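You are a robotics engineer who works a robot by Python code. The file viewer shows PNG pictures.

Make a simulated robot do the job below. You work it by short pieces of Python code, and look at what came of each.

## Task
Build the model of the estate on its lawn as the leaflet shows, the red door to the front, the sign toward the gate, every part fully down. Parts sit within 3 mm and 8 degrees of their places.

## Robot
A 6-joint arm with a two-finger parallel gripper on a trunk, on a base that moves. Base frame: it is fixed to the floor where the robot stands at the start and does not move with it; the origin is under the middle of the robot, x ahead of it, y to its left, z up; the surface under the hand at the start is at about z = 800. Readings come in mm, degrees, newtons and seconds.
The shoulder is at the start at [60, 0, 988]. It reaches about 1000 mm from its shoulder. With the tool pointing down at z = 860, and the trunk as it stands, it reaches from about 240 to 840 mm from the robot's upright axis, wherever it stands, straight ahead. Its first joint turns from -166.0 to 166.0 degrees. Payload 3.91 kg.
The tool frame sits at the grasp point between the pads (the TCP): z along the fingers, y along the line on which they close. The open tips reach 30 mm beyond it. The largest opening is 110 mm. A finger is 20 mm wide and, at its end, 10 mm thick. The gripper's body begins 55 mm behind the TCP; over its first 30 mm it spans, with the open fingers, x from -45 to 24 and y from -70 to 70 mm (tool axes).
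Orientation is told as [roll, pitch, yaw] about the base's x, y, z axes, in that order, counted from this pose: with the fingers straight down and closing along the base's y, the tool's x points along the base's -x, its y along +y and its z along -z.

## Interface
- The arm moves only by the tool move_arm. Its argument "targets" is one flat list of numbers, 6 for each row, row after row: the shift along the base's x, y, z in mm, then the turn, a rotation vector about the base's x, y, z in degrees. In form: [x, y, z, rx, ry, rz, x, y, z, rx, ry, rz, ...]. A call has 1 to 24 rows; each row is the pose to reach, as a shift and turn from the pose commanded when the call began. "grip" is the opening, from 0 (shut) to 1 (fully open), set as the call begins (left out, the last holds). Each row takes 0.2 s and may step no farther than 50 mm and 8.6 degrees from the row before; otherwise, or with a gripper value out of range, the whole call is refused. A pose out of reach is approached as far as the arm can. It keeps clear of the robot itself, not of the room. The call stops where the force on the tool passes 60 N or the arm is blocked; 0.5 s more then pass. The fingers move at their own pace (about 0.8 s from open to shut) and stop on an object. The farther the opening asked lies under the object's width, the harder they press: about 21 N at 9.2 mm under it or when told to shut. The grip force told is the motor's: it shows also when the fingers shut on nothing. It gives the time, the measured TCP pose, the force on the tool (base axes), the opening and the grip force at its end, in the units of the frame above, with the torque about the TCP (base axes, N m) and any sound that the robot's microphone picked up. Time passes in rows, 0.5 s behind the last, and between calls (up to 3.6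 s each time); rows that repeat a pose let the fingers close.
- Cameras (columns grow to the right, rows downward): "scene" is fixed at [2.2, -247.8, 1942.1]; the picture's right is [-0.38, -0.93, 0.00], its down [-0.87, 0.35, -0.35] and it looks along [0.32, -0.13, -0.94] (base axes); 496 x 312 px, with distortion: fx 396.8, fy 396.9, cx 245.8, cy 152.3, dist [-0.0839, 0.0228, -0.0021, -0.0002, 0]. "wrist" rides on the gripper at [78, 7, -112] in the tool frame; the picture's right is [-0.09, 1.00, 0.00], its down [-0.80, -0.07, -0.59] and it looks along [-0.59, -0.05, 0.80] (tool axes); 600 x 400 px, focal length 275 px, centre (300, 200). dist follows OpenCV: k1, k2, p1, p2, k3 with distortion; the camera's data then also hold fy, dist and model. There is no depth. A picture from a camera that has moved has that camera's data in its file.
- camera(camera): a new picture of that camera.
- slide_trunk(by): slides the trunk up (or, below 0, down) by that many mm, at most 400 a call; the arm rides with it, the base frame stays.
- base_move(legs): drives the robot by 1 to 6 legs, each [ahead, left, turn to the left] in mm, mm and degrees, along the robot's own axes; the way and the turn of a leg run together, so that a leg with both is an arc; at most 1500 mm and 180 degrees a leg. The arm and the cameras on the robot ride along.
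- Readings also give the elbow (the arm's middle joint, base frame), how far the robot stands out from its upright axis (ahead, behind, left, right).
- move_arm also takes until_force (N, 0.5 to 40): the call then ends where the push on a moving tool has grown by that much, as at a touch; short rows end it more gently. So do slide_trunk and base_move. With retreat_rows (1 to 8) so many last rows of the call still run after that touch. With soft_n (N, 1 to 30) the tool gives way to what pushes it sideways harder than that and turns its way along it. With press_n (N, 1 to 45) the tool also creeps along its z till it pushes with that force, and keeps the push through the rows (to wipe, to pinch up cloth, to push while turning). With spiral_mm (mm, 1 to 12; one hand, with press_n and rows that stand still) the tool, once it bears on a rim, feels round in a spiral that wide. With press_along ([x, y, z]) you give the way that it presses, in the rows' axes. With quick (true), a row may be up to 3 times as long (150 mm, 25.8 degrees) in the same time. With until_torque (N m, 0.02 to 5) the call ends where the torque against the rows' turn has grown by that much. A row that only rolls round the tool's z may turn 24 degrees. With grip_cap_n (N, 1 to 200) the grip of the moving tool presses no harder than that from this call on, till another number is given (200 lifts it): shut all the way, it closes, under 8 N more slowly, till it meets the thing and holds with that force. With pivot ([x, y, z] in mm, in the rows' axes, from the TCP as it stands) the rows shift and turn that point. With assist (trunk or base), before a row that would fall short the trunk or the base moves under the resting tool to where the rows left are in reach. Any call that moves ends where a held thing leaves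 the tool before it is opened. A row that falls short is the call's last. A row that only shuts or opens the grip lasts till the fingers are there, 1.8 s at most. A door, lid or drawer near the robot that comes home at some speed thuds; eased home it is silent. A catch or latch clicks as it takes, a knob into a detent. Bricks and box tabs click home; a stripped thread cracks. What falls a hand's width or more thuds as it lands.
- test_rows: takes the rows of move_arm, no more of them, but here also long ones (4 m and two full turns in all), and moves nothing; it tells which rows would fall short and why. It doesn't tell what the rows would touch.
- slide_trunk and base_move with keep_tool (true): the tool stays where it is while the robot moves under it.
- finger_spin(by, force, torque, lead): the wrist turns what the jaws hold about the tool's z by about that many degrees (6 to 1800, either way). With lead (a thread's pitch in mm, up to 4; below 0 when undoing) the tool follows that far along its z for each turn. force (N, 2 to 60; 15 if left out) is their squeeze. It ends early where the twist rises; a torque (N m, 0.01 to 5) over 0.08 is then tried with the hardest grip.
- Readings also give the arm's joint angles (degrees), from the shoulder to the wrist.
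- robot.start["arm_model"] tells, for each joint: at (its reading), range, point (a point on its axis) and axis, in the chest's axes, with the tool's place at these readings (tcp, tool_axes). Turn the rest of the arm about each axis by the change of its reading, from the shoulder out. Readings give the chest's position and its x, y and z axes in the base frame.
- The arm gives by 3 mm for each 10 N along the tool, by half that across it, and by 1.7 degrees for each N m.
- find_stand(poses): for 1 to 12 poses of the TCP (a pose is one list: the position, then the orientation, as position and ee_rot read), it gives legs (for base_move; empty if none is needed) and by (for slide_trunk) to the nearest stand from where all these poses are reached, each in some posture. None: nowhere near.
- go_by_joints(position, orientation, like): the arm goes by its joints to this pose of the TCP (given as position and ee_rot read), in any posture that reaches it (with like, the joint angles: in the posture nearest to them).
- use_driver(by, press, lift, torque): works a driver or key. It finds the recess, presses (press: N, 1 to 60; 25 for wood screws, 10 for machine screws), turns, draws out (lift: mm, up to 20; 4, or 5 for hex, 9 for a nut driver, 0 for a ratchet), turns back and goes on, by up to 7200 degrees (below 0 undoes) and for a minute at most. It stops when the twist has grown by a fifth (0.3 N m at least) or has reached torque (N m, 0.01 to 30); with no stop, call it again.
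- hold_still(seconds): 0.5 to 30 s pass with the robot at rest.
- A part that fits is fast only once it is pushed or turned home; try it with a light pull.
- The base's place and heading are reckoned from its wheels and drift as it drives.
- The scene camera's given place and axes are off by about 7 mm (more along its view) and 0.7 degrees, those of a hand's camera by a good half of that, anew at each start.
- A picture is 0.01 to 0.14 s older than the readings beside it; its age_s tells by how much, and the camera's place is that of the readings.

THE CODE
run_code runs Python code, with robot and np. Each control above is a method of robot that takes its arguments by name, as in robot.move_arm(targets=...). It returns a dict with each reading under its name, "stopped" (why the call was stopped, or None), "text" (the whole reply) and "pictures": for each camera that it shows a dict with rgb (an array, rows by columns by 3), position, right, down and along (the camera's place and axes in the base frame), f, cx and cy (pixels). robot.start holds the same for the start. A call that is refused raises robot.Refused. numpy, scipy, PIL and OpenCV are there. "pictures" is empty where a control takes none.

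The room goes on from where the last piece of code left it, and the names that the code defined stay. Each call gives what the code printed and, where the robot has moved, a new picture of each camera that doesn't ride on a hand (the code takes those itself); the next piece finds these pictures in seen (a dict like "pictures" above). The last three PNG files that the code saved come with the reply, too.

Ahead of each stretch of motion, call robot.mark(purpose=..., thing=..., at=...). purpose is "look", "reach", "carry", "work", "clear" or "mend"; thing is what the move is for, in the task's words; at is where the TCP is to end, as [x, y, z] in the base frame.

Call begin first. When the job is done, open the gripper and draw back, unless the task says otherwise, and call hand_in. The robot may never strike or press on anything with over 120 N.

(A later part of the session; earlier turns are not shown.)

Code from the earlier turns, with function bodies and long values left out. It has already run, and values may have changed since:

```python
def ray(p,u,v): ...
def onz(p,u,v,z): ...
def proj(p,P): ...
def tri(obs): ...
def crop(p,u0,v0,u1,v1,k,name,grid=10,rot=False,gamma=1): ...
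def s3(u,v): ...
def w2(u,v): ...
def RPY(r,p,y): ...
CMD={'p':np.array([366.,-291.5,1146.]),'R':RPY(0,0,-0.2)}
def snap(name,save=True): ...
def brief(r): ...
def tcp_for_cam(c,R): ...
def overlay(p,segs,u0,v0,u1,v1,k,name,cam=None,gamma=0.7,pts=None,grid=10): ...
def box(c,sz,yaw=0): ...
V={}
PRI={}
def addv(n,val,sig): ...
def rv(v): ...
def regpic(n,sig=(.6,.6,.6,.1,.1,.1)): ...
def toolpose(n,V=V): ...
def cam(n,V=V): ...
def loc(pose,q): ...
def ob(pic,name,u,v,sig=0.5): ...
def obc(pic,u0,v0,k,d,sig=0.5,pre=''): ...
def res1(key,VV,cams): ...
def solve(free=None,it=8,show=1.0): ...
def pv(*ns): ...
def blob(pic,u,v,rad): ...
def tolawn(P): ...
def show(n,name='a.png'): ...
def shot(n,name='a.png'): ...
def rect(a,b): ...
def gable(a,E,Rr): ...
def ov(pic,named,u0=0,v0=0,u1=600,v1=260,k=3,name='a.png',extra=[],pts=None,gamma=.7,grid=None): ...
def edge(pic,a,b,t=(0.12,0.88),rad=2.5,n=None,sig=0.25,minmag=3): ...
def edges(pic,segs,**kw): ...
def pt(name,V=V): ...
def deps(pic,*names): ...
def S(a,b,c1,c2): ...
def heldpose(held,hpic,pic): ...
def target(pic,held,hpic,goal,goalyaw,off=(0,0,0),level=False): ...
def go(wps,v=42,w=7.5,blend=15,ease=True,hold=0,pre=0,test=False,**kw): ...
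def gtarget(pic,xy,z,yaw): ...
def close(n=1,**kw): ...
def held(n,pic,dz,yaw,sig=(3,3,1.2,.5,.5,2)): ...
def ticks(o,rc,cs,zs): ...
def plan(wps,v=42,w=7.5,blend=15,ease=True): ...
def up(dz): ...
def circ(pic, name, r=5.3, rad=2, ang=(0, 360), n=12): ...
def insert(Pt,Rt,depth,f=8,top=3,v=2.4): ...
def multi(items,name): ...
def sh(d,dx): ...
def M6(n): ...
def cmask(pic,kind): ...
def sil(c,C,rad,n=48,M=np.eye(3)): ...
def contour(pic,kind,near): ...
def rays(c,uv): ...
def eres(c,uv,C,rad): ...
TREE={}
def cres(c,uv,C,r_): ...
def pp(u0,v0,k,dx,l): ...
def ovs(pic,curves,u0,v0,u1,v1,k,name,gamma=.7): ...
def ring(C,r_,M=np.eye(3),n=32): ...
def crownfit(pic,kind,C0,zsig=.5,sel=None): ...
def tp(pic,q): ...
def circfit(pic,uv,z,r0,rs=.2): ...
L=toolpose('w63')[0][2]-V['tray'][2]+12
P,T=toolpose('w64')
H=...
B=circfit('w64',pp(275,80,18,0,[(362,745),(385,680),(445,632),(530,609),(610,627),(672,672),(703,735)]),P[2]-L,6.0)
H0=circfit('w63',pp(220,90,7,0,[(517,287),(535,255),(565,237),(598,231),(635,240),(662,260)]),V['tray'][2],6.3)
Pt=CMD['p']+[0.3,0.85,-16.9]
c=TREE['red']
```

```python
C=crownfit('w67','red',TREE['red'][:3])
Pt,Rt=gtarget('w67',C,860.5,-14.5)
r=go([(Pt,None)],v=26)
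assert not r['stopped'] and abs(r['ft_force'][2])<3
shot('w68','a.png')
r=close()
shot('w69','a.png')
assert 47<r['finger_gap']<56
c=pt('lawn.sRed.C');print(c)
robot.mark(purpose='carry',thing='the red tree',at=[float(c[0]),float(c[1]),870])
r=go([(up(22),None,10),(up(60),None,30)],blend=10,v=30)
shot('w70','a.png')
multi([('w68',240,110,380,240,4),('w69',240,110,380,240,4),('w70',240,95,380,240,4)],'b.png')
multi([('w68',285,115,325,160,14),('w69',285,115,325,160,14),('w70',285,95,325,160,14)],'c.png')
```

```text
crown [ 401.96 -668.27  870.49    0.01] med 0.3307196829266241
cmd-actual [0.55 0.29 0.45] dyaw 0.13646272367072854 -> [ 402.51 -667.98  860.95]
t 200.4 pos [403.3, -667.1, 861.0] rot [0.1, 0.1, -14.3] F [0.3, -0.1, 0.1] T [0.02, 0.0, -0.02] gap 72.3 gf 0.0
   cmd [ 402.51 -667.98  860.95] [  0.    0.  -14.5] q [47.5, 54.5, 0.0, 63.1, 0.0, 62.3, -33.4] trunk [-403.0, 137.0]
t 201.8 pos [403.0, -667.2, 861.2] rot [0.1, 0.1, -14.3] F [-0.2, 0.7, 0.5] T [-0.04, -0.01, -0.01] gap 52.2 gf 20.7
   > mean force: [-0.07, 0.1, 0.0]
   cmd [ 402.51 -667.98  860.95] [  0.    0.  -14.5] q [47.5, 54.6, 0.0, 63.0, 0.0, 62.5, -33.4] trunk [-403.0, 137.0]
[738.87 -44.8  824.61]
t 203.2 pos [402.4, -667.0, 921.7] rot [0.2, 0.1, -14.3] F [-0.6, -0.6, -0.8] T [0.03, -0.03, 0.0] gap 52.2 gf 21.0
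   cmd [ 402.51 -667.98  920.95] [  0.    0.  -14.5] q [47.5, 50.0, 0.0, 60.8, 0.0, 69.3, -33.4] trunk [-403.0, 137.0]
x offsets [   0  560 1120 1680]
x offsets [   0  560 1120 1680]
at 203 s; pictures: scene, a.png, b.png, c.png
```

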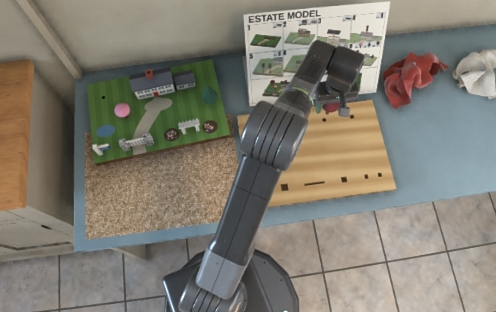

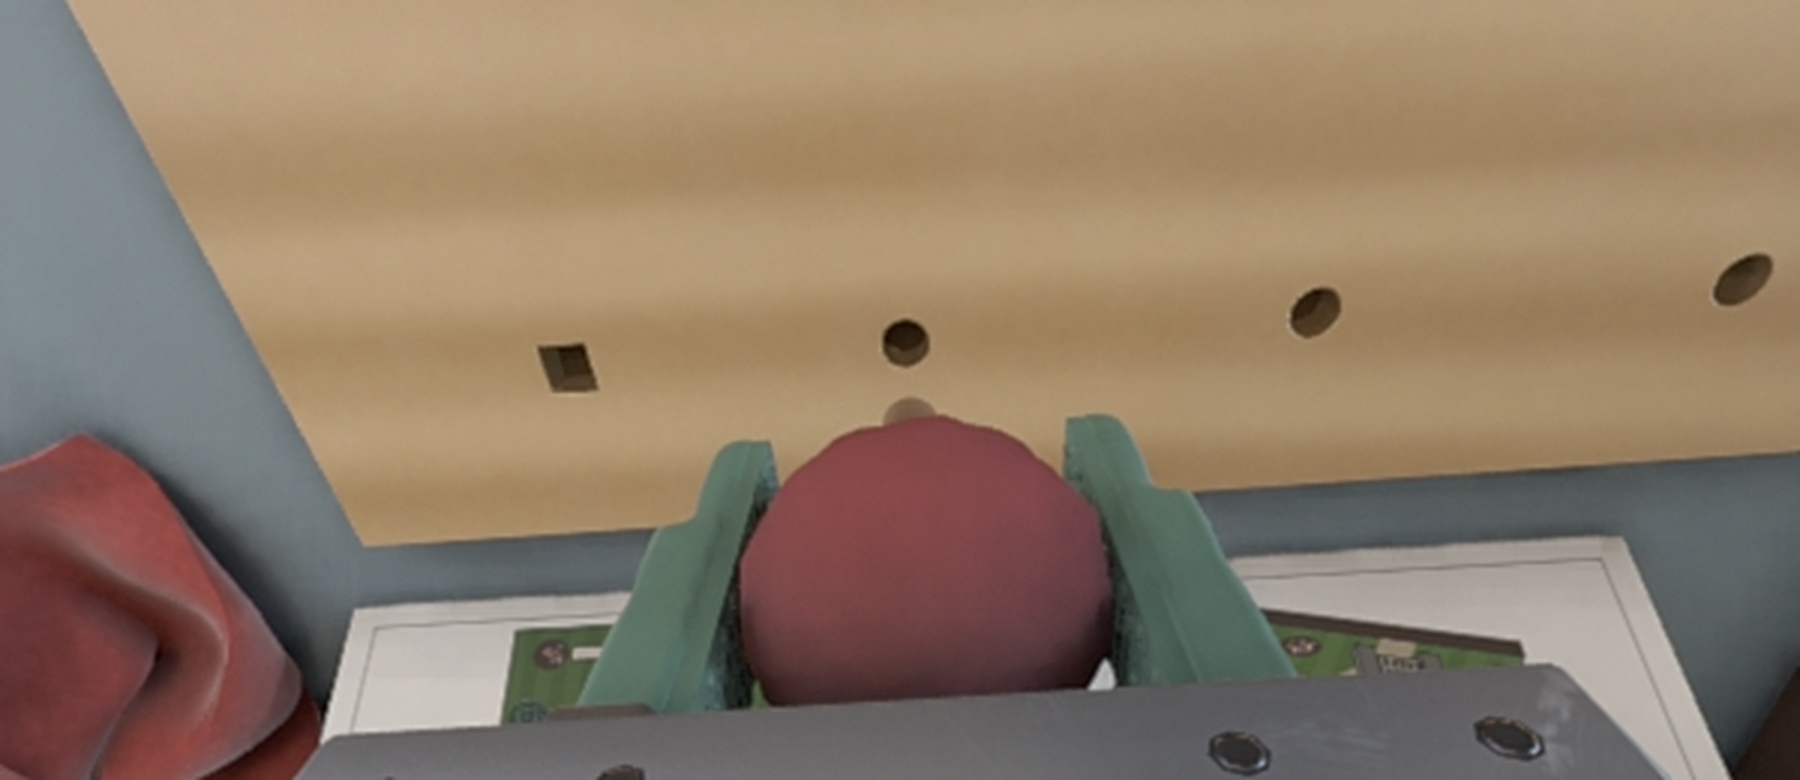

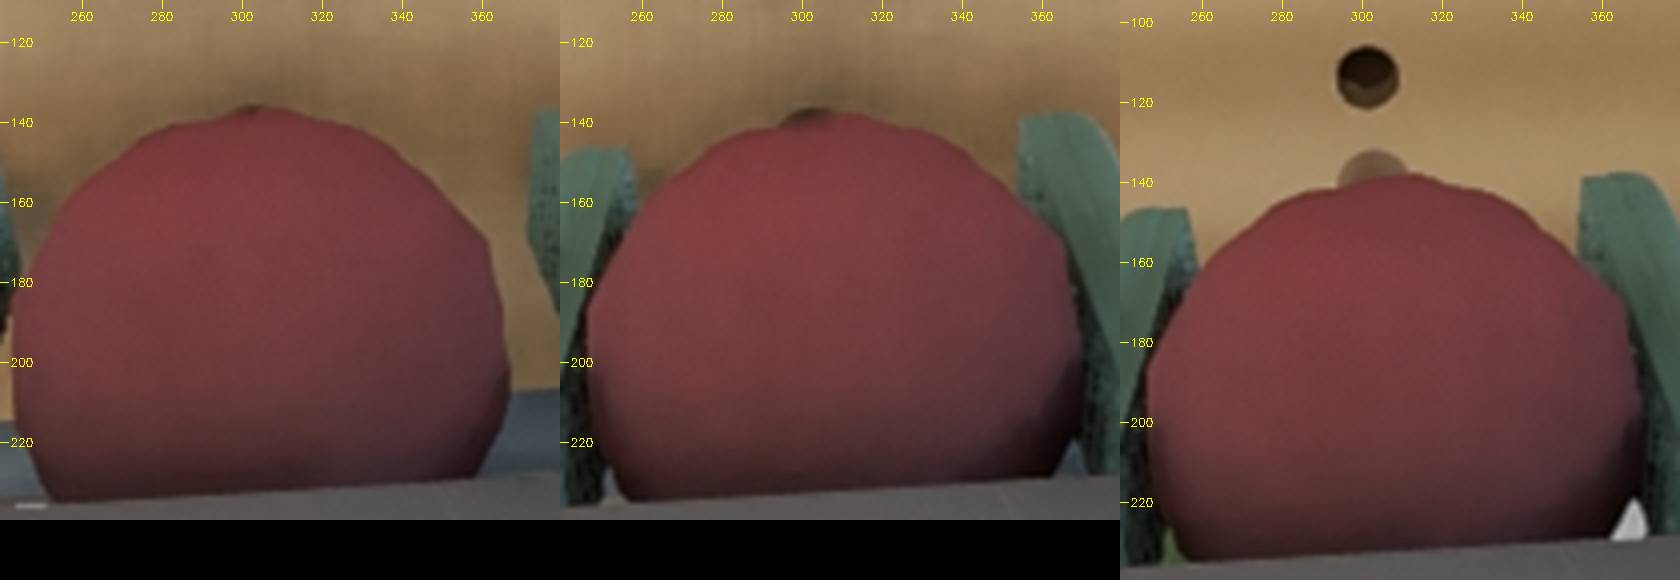

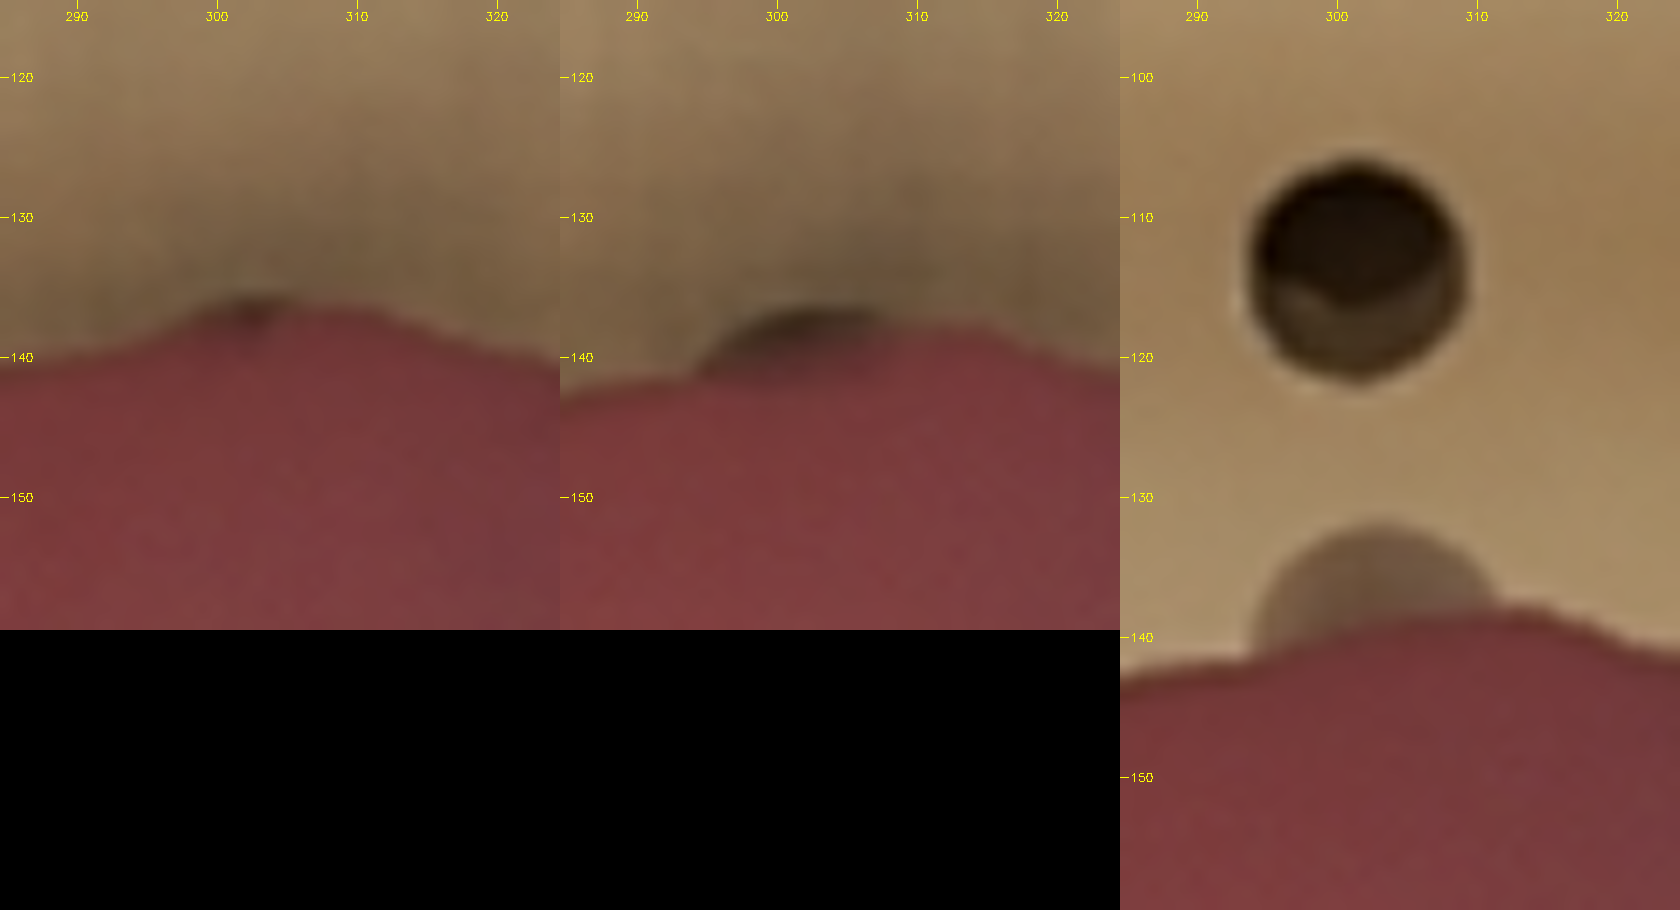

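```python
L=toolpose('w69')[0][2]-V['tray'][2]+10;P,T=toolpose('w70')
TR=pp(285,95,14,1120,[(1250,640),(1268,590),(1315,543),(1380,522),(1440,538),(1485,575)])
B=circfit('w70',TR,P[2]-L,6.0);off=B-P
H0=circfit('w70',pp(285,95,14,1120,[(1245,270),(1272,195),(1358,156),(1440,192),(1470,270),(1440,348),(1358,386),(1275,350)]),V['tray'][2],6.4)
print(off,H0-P,H0-toolpose('w69')[0])
r=go([(up(85)+[4,8,0],None),([c[0]-10,c[1]-16,1010],None),([c[0]-off[0],c[1]-off[1],975],None),([c[0]-off[0],c[1]-off[1],901],None,28)],blend=14,v=46)
shot('w71','a.png')
ovs('w71',[ring(c,6.3)],275,100,335,155,18,'b.png')
```

```text
circle [ 401.83 -669.01    5.96] [ 0.  -0.1 -0.   0.1 -0.  -0.1 -0. ]
circle [ 401.63 -669.73    6.42] [-0.1  0.   0.1  0.  -0.1 -0.   0.1  0.   0. ]
[ -0.17  -1.48 -54.83] [  -0.37   -2.19 -105.24] [ -0.99  -1.59 -44.83]
t 208.6 pos [739.1, -42.5, 901.2] rot [0.1, 0.1, -14.3] F [0.6, 1.1, -0.4] T [0.0, 0.01, 0.0] gap 52.2 gf 21.6
   cmd [739.04 -43.32 901.  ] [  0.    0.  -14.5] q [-15.3, 64.0, 0.0, 36.2, 0.1, 79.7, 29.4] trunk [-403.0, 137.0]
at 209 s; pictures: scene, a.png, b.png
```

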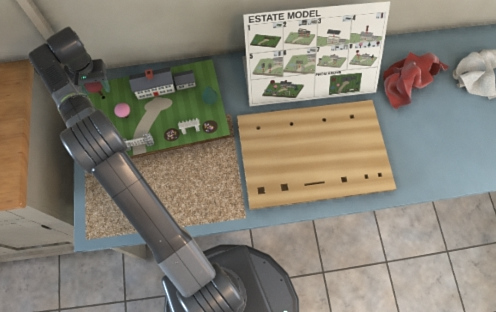

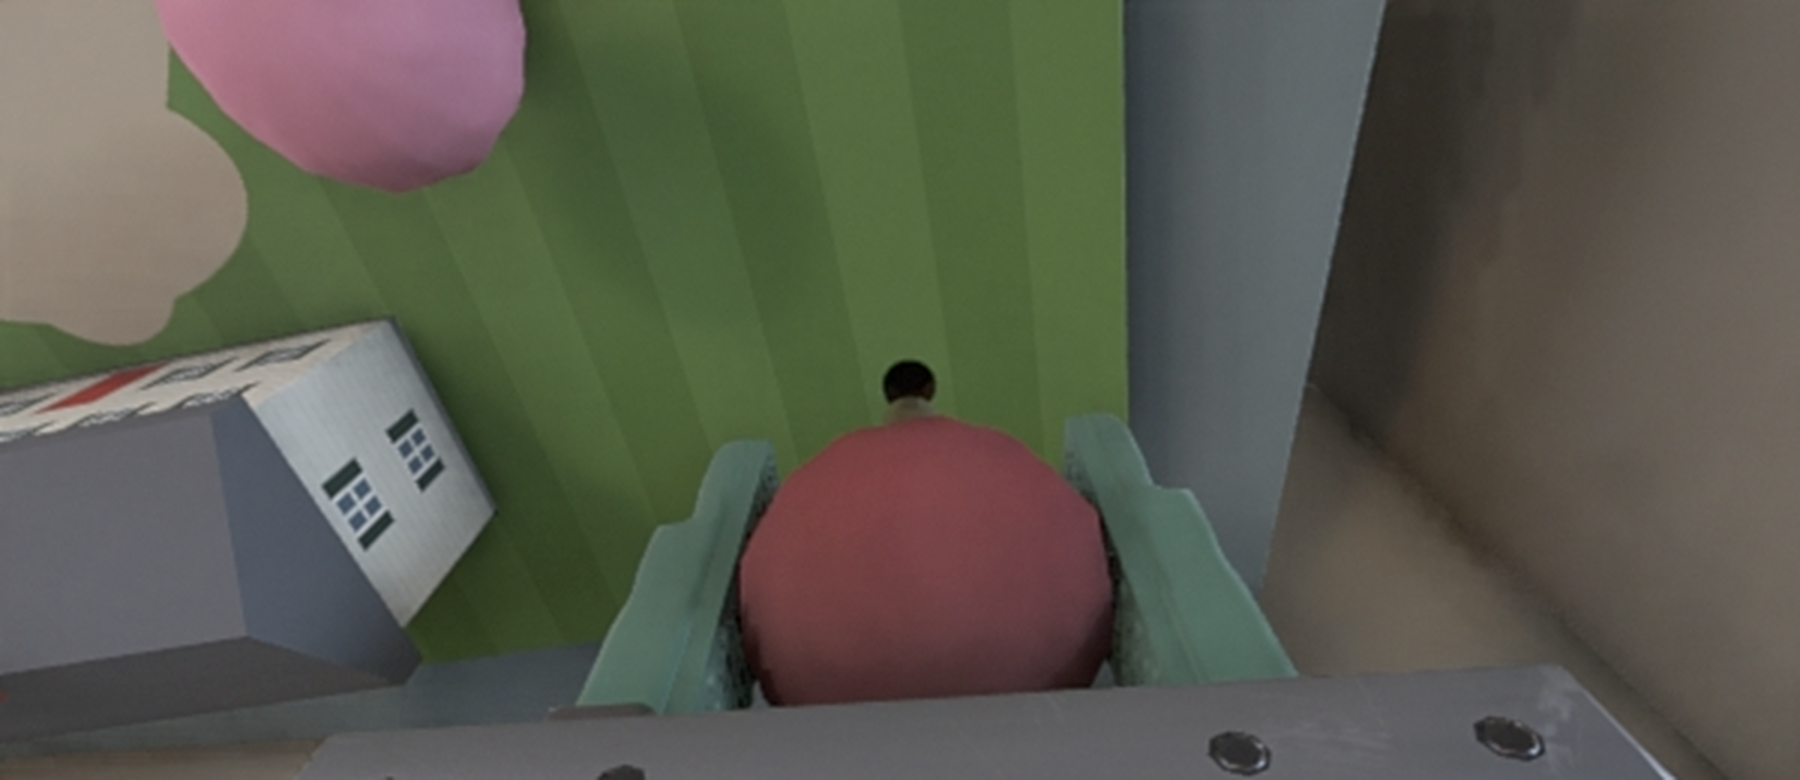

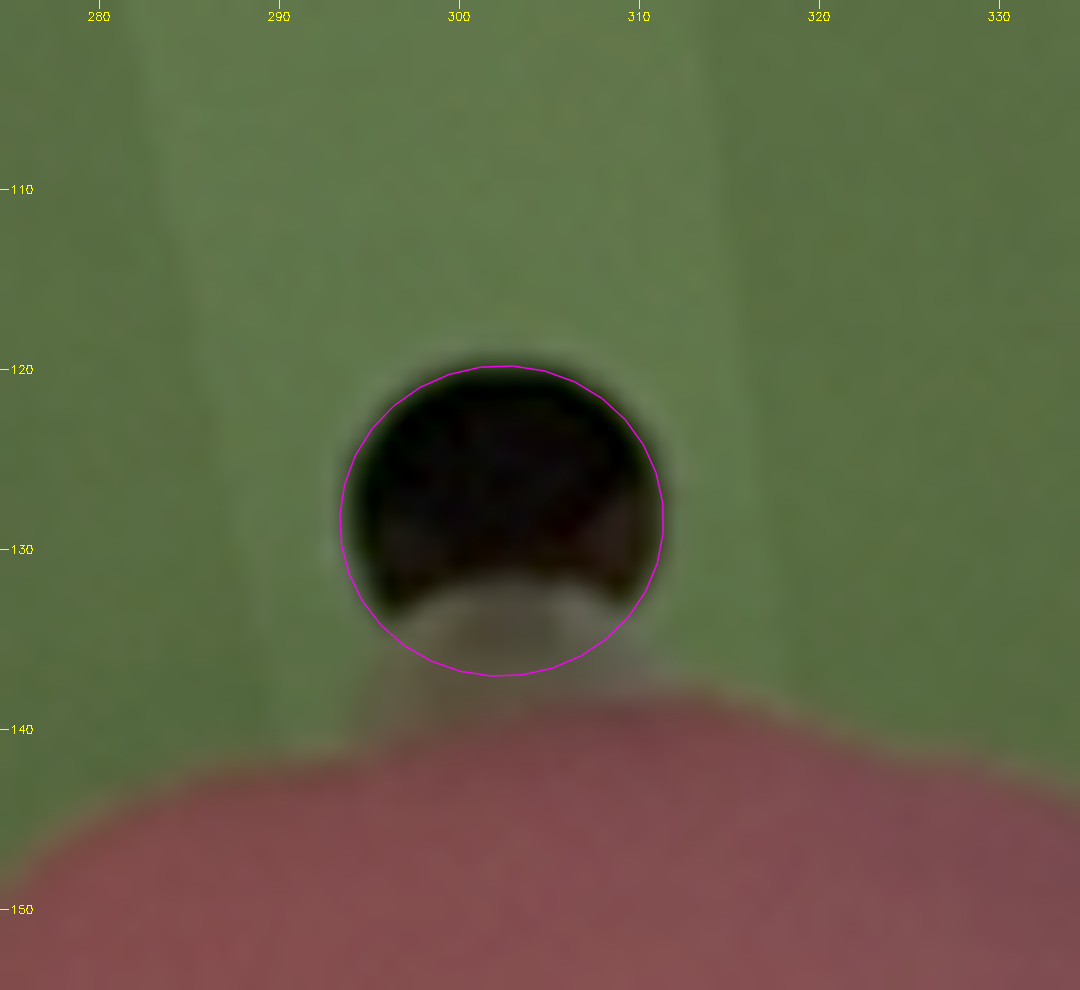

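```python
P,T=toolpose('w71')
H=circfit('w71',pp(275,100,18,0,[(342,510),(362,430),(420,374),(502,354),(585,375),(642,430),(667,505),(648,585),(368,595)]),V['lawn'][2],6.3)
B=circfit('w71',TR,P[2]-L,6.0);print(H-B)
d=H-B+[0.25,0.1,2];assert np.linalg.norm(d[:2])<2.5
Pt=CMD['p']+d
r=insert(Pt,None,12.5,f=6,v=2.2)
shot('w72','a.png')
multi([('w69',240,110,380,240,6),('w72',240,110,380,240,6)],'b.png')
```

```text
circle [738.49 -44.57   6.32] [-0.   0.1  0.1 -0.  -0.  -0.1  0.   0.1 -0.   0. ]
circle [738.78 -44.42   5.96] [ 0.  -0.1 -0.   0.1 -0.  -0.1 -0. ]
[ -0.29  -0.15 -20.96]
t 212.3 pos [738.1, -42.0, 870.5] rot [-0.1, 0.0, -14.3] F [-0.1, -2.3, 0.3] T [-0.07, -0.01, 0.02] gap 52.2 gf 20.7
   > stopped in row 15: the force on the tool changed by as much as was asked; the commanded pose now lies on the row's line, as far along as the tool got
   cmd [739.   -43.37 869.69] [  0.    0.  -14.5] q [-15.4, 65.8, 0.0, 37.8, 0.0, 76.5, 29.5] trunk [-403.0, 137.0]
sank 12.342767475997789
x offsets [   0  840 1680]
at 212 s; pictures: scene, a.png, b.png
```

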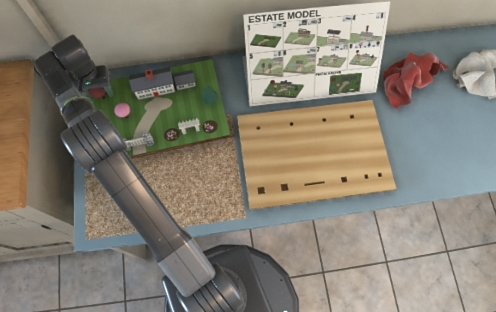

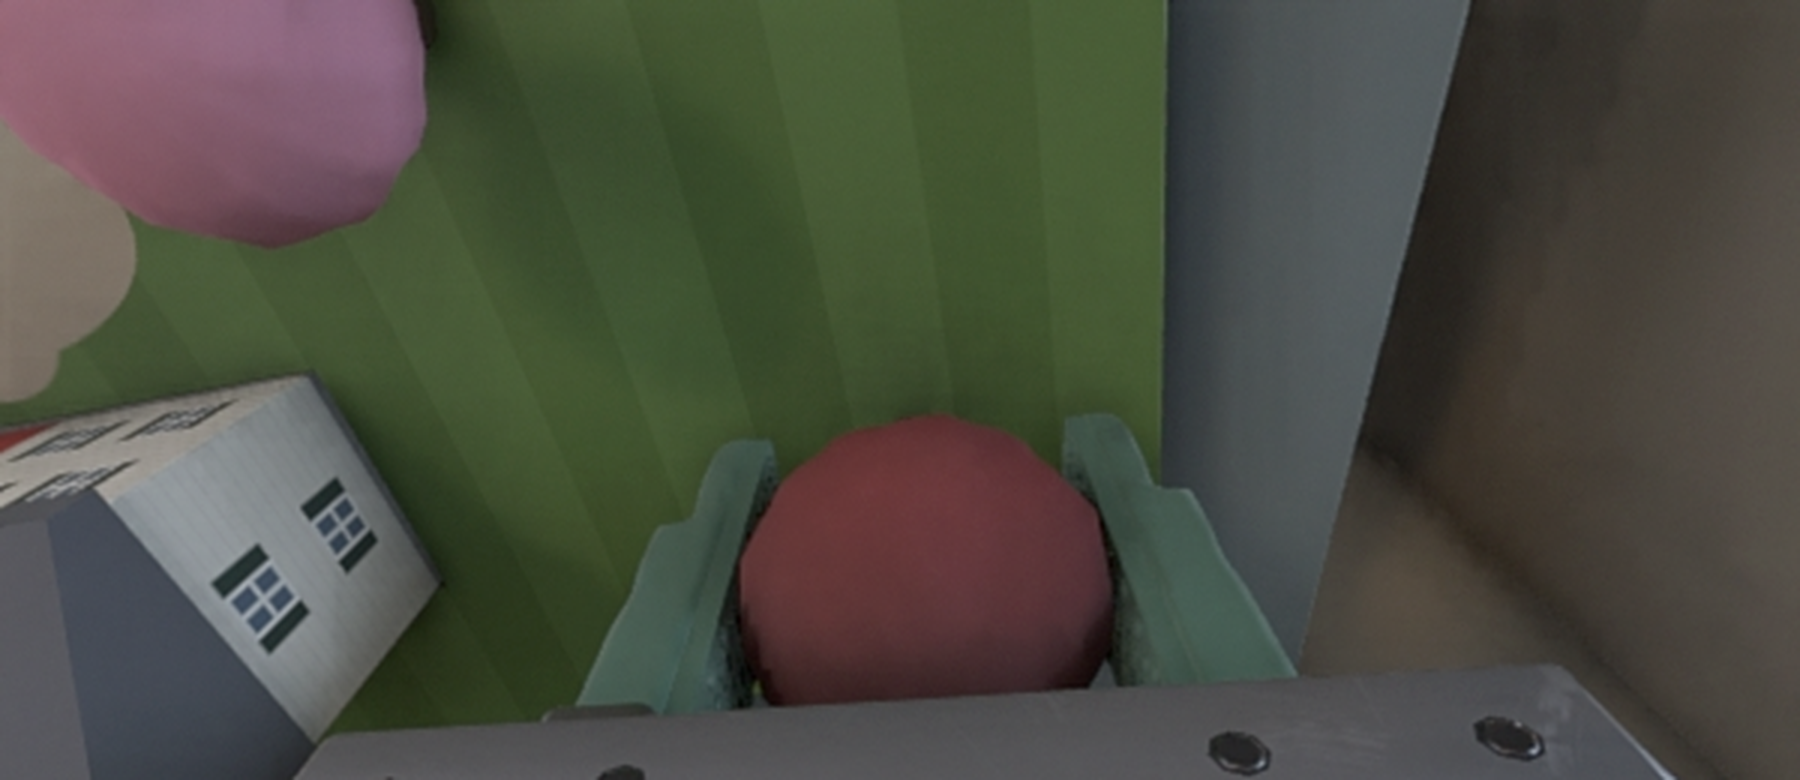

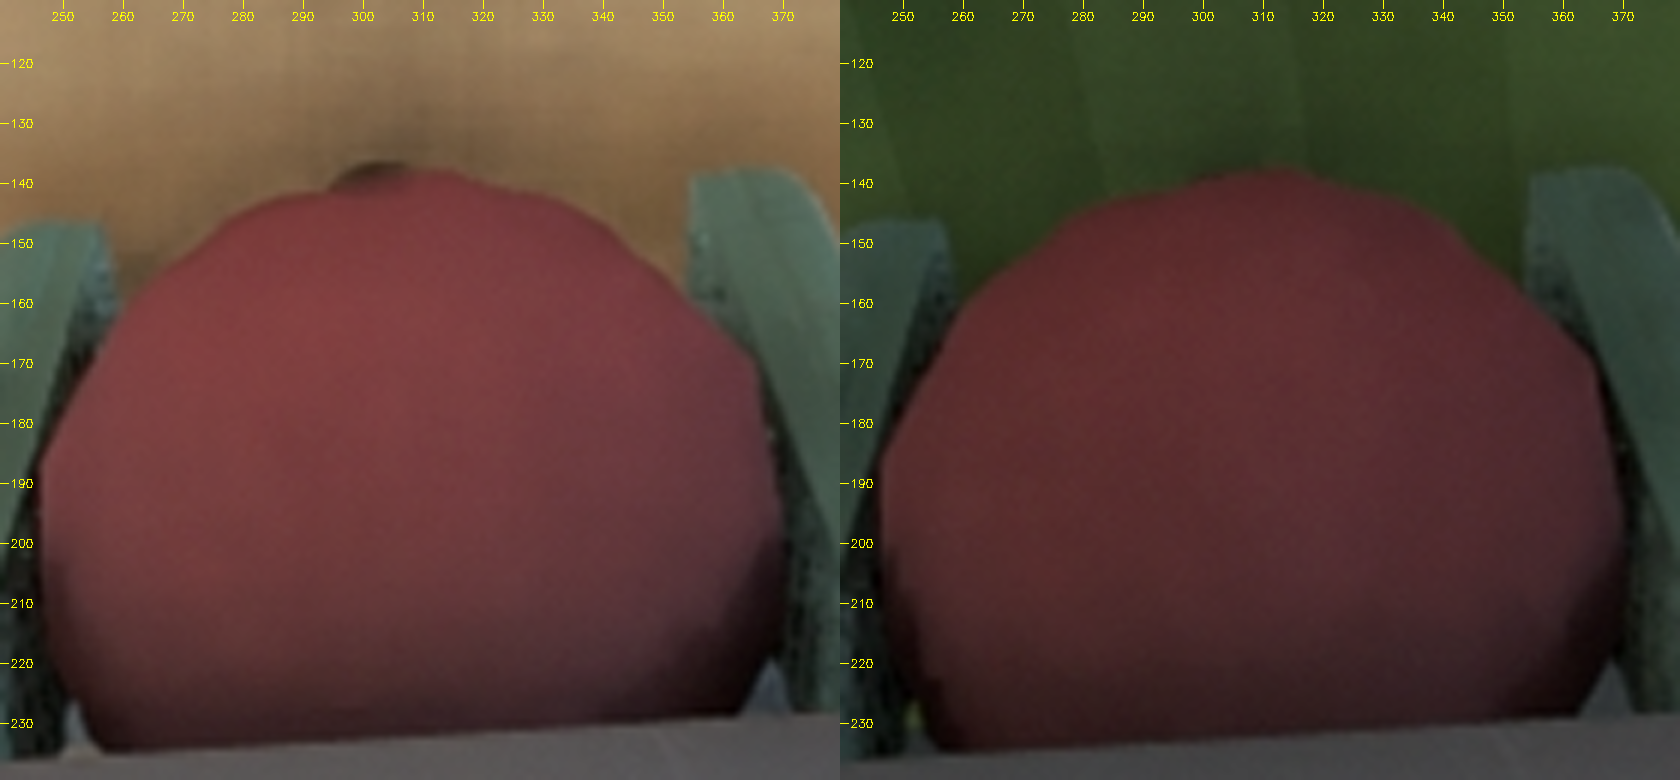

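```python
robot.mark(purpose='clear',thing='the model of the estate',at=[487,-175,1065])
r=go([(up(88),None)],grip=84/110,pre=2,v=32)
shot('w73','b.png')
c=pt('lawn.sRed.C');C=crownfit('w73','red',c+[0,0,55],zsig=3);print(C-c)
ovs('w73',[sil(cam('w73'),c+[0,0,55],TREE['red'][3:]+.8)],230,70,390,190,6,'b.png')
r=go([([715,-52,1000],(0,-3,-13)),([487,-175,1065],(0,-17,-9))],grip=1.0,blend=20,v=42)
shot('w74','a.png')
```

```text
t 214.6 pos [739.6, -43.4, 956.1] rot [-0.1, 0.1, -14.3] F [0.2, -1.1, -0.1] T [0.02, -0.01, -0.02] gap 84.2 gf 0.1
   cmd [739.   -43.37 957.69] [  0.    0.  -14.5] q [-15.3, 61.6, 0.0, 32.1, 0.0, 86.4, 29.4] trunk [-403.0, 137.0]
crown [738.73 -44.07 879.53  -0.07] med 0.26298020165243524
[-0.14  0.73 54.92]
t 217.2 pos [486.0, -175.2, 1065.1] rot [0.2, -17.0, -9.2] F [-0.3, 0.3, 0.5] T [0.0, -0.01, -0.03] gap 109.9 gf 0.1
   cmd [ 487. -175. 1065.] [ -0. -17.  -9.] q [-9.7, 14.4, 0.0, 94.1, -6.3, 55.6, 21.5] trunk [-403.0, 137.0]
at 217 s; pictures: scene, b.png, a.png
```

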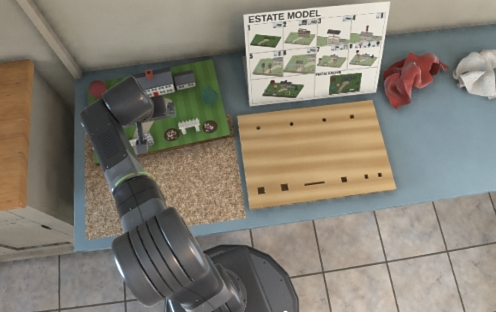

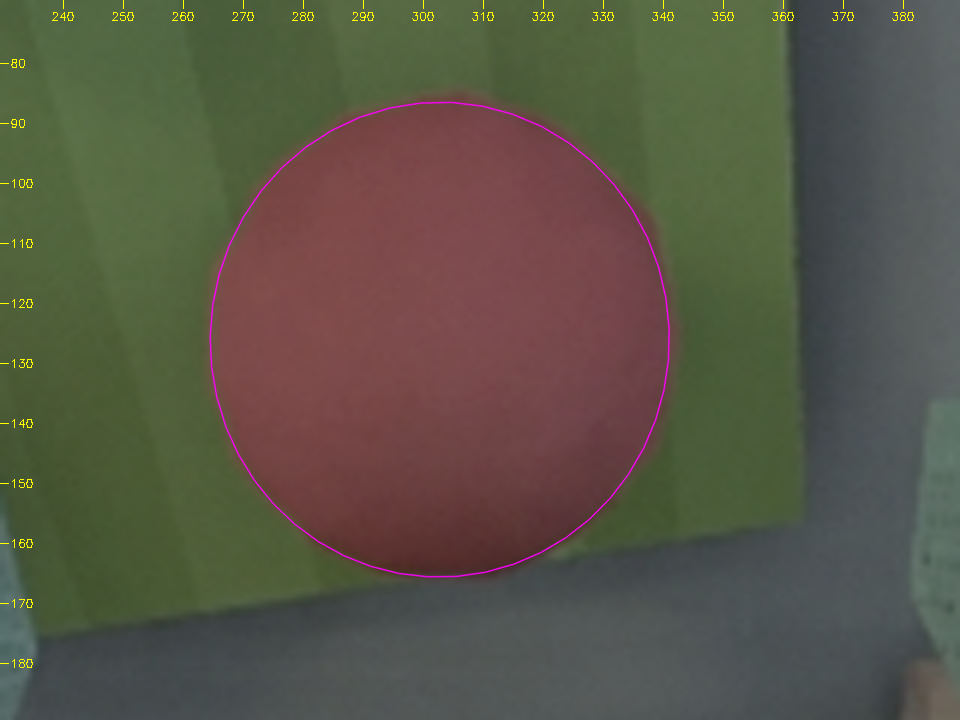

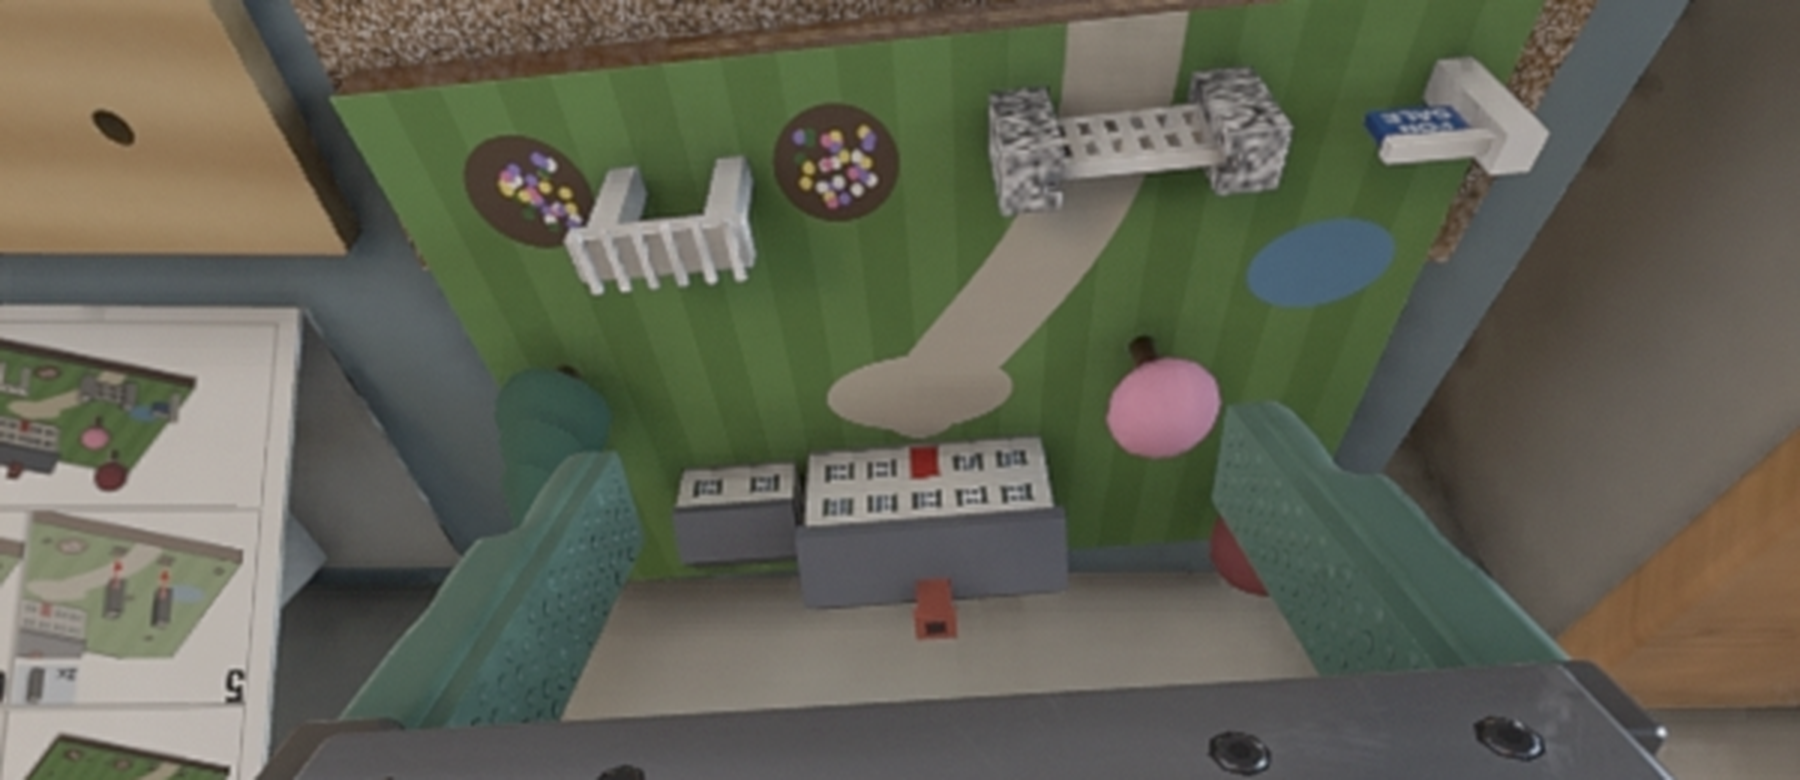

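```python
edges('w74',[S('lawn','la','FR','FL')],t=(.03,.7),rad=3);edges('w74',[S('lawn','la','FR','BR')],t=(.05,.38),rad=3);edges('w74',[S('lawn','la','FL','BL')],t=(.36,.62),rad=3)
edges('w66',[S('lawn','la','FR','BR')],t=(.35,.95),rad=3);edges('w66',[S('lawn','sH','FR','FL')],rad=2)
solve(free=['d_w74','d_w66'],show=2.3)
yl=V['lawn'][3]
def ideal(n,c,dz): addv(n,list(c+[0,0,dz])+[yl],1e-6)
ideal('iH',pt('lawn.sH.C'),-12);ideal('iW',pt('lawn.sW.C'),-12);ideal('iR',pt('lawn.sH.C'),-12+66.2-6)
ideal('iC',pt('lawn.sH.C'),-12+59.5-14.5+11)
ideal('iP1',pt('lawn.sPL.C'),0);ideal('iP2',pt('lawn.sPR.C'),0);ideal('iS',pt('lawn.sSign.C'),0)
ideal('iG',(pt('lawn.sPL.C')+pt('lawn.sPR.C'))/2,17.5);ideal('iA',(pt('lawn.sA1.C')+pt('lawn.sA2.C'))/2,0)
ID=gable('iW','wE','wR')+gable('iR','rE','rR')+rect('iC','cT')+rect('iP1','pT')+rect('iP2','pT')+rect('iS','nT')+rect('iG','gT')+rect('iA','aS')+rect('lawn','sSign')
ov('w74',ID,320,10,525,85,9,'a.png',gamma=.9)
ov('w74',ID,160,45,420,220,6,'b.png',gamma=.8,extra=[(q[i],q[(i+1)%len(q)]) for q in [sil(cam('w74'),pt('lawn.sPink.C')+[0,0,44.4],TREE['pink'][3:]+.5),sil(cam('w74'),pt('lawn.sRed.C')+[0,0,55],TREE['red'][3:]+.7),ring(pt('lawn.sGreen.C')+[0,0,27],24.5)] for i in range(len(q))])
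ov('w66',ID,325,95,590,220,6,'c.png',gamma=.7)
```

```text
rms 0.7231778027456539
at 217 s; pictures: a.png, b.png, c.png
```

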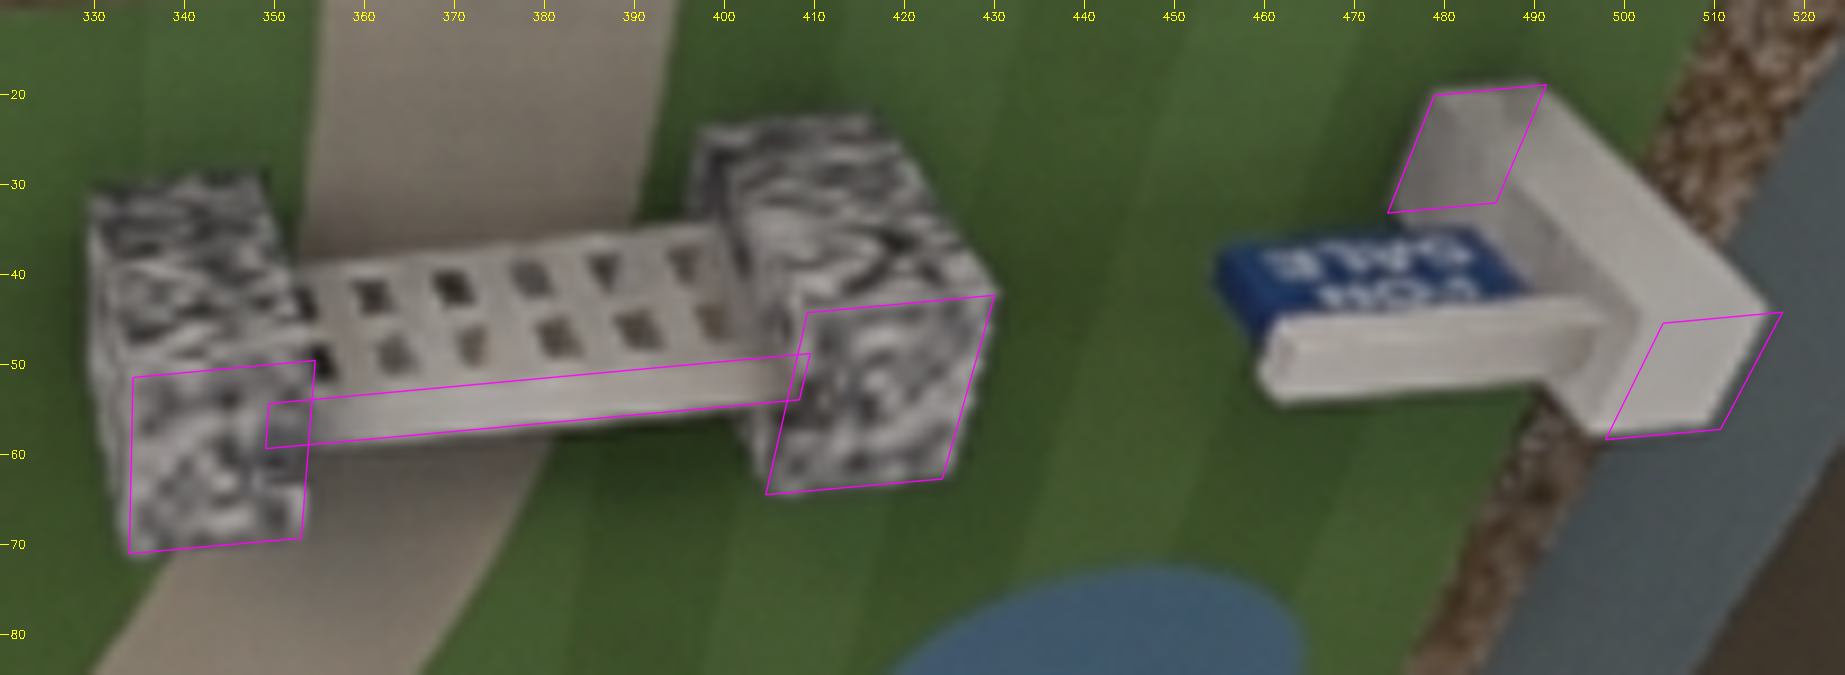

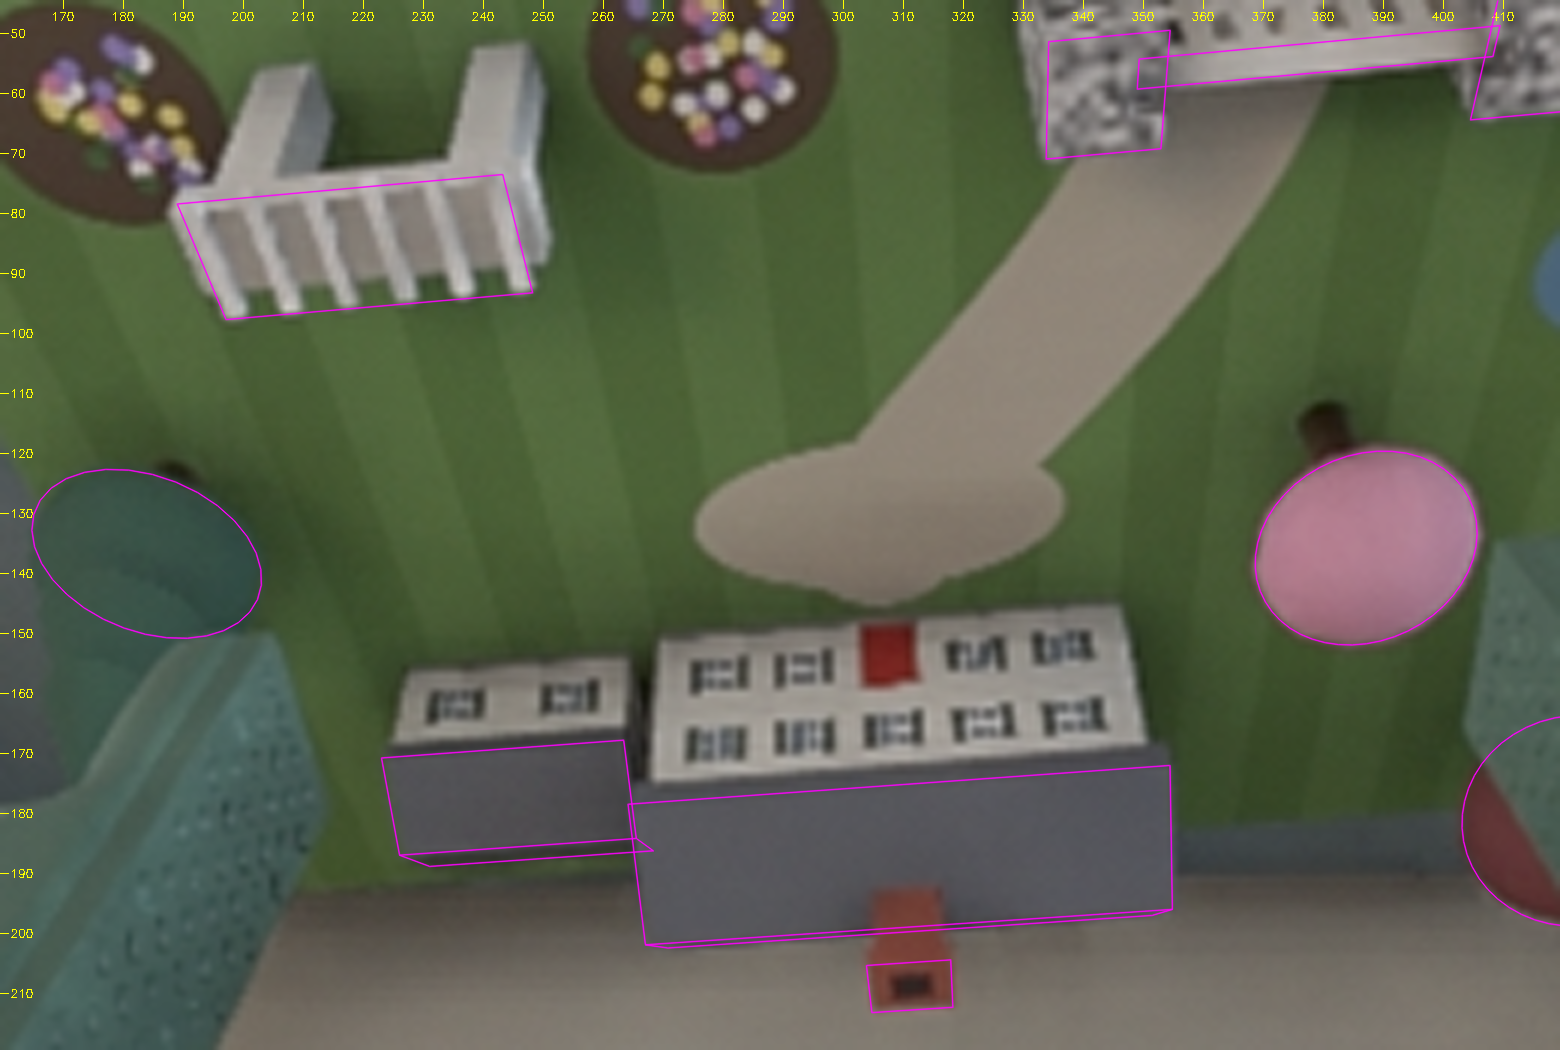

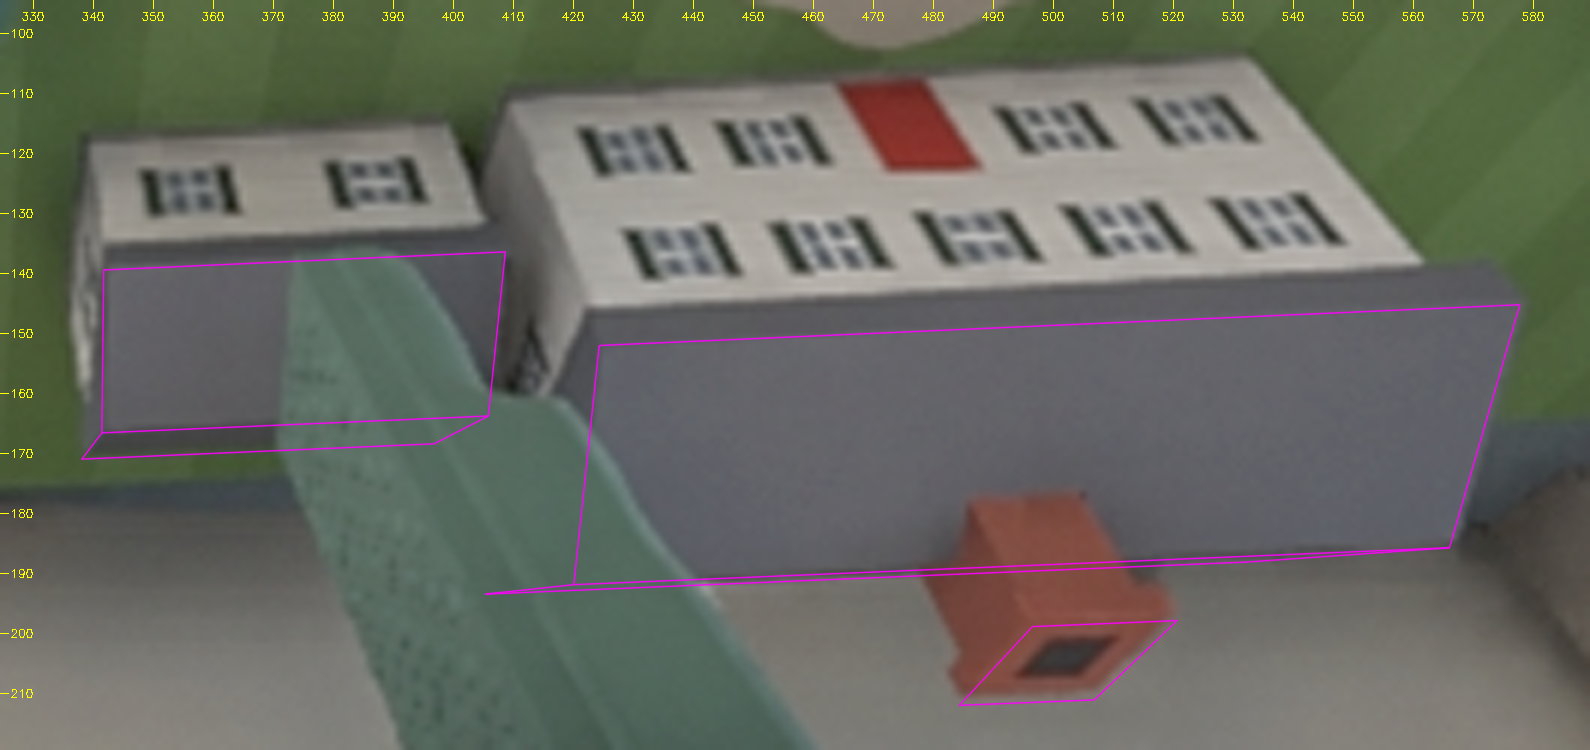

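Request:
hand_in()

```text
Handed in.
```

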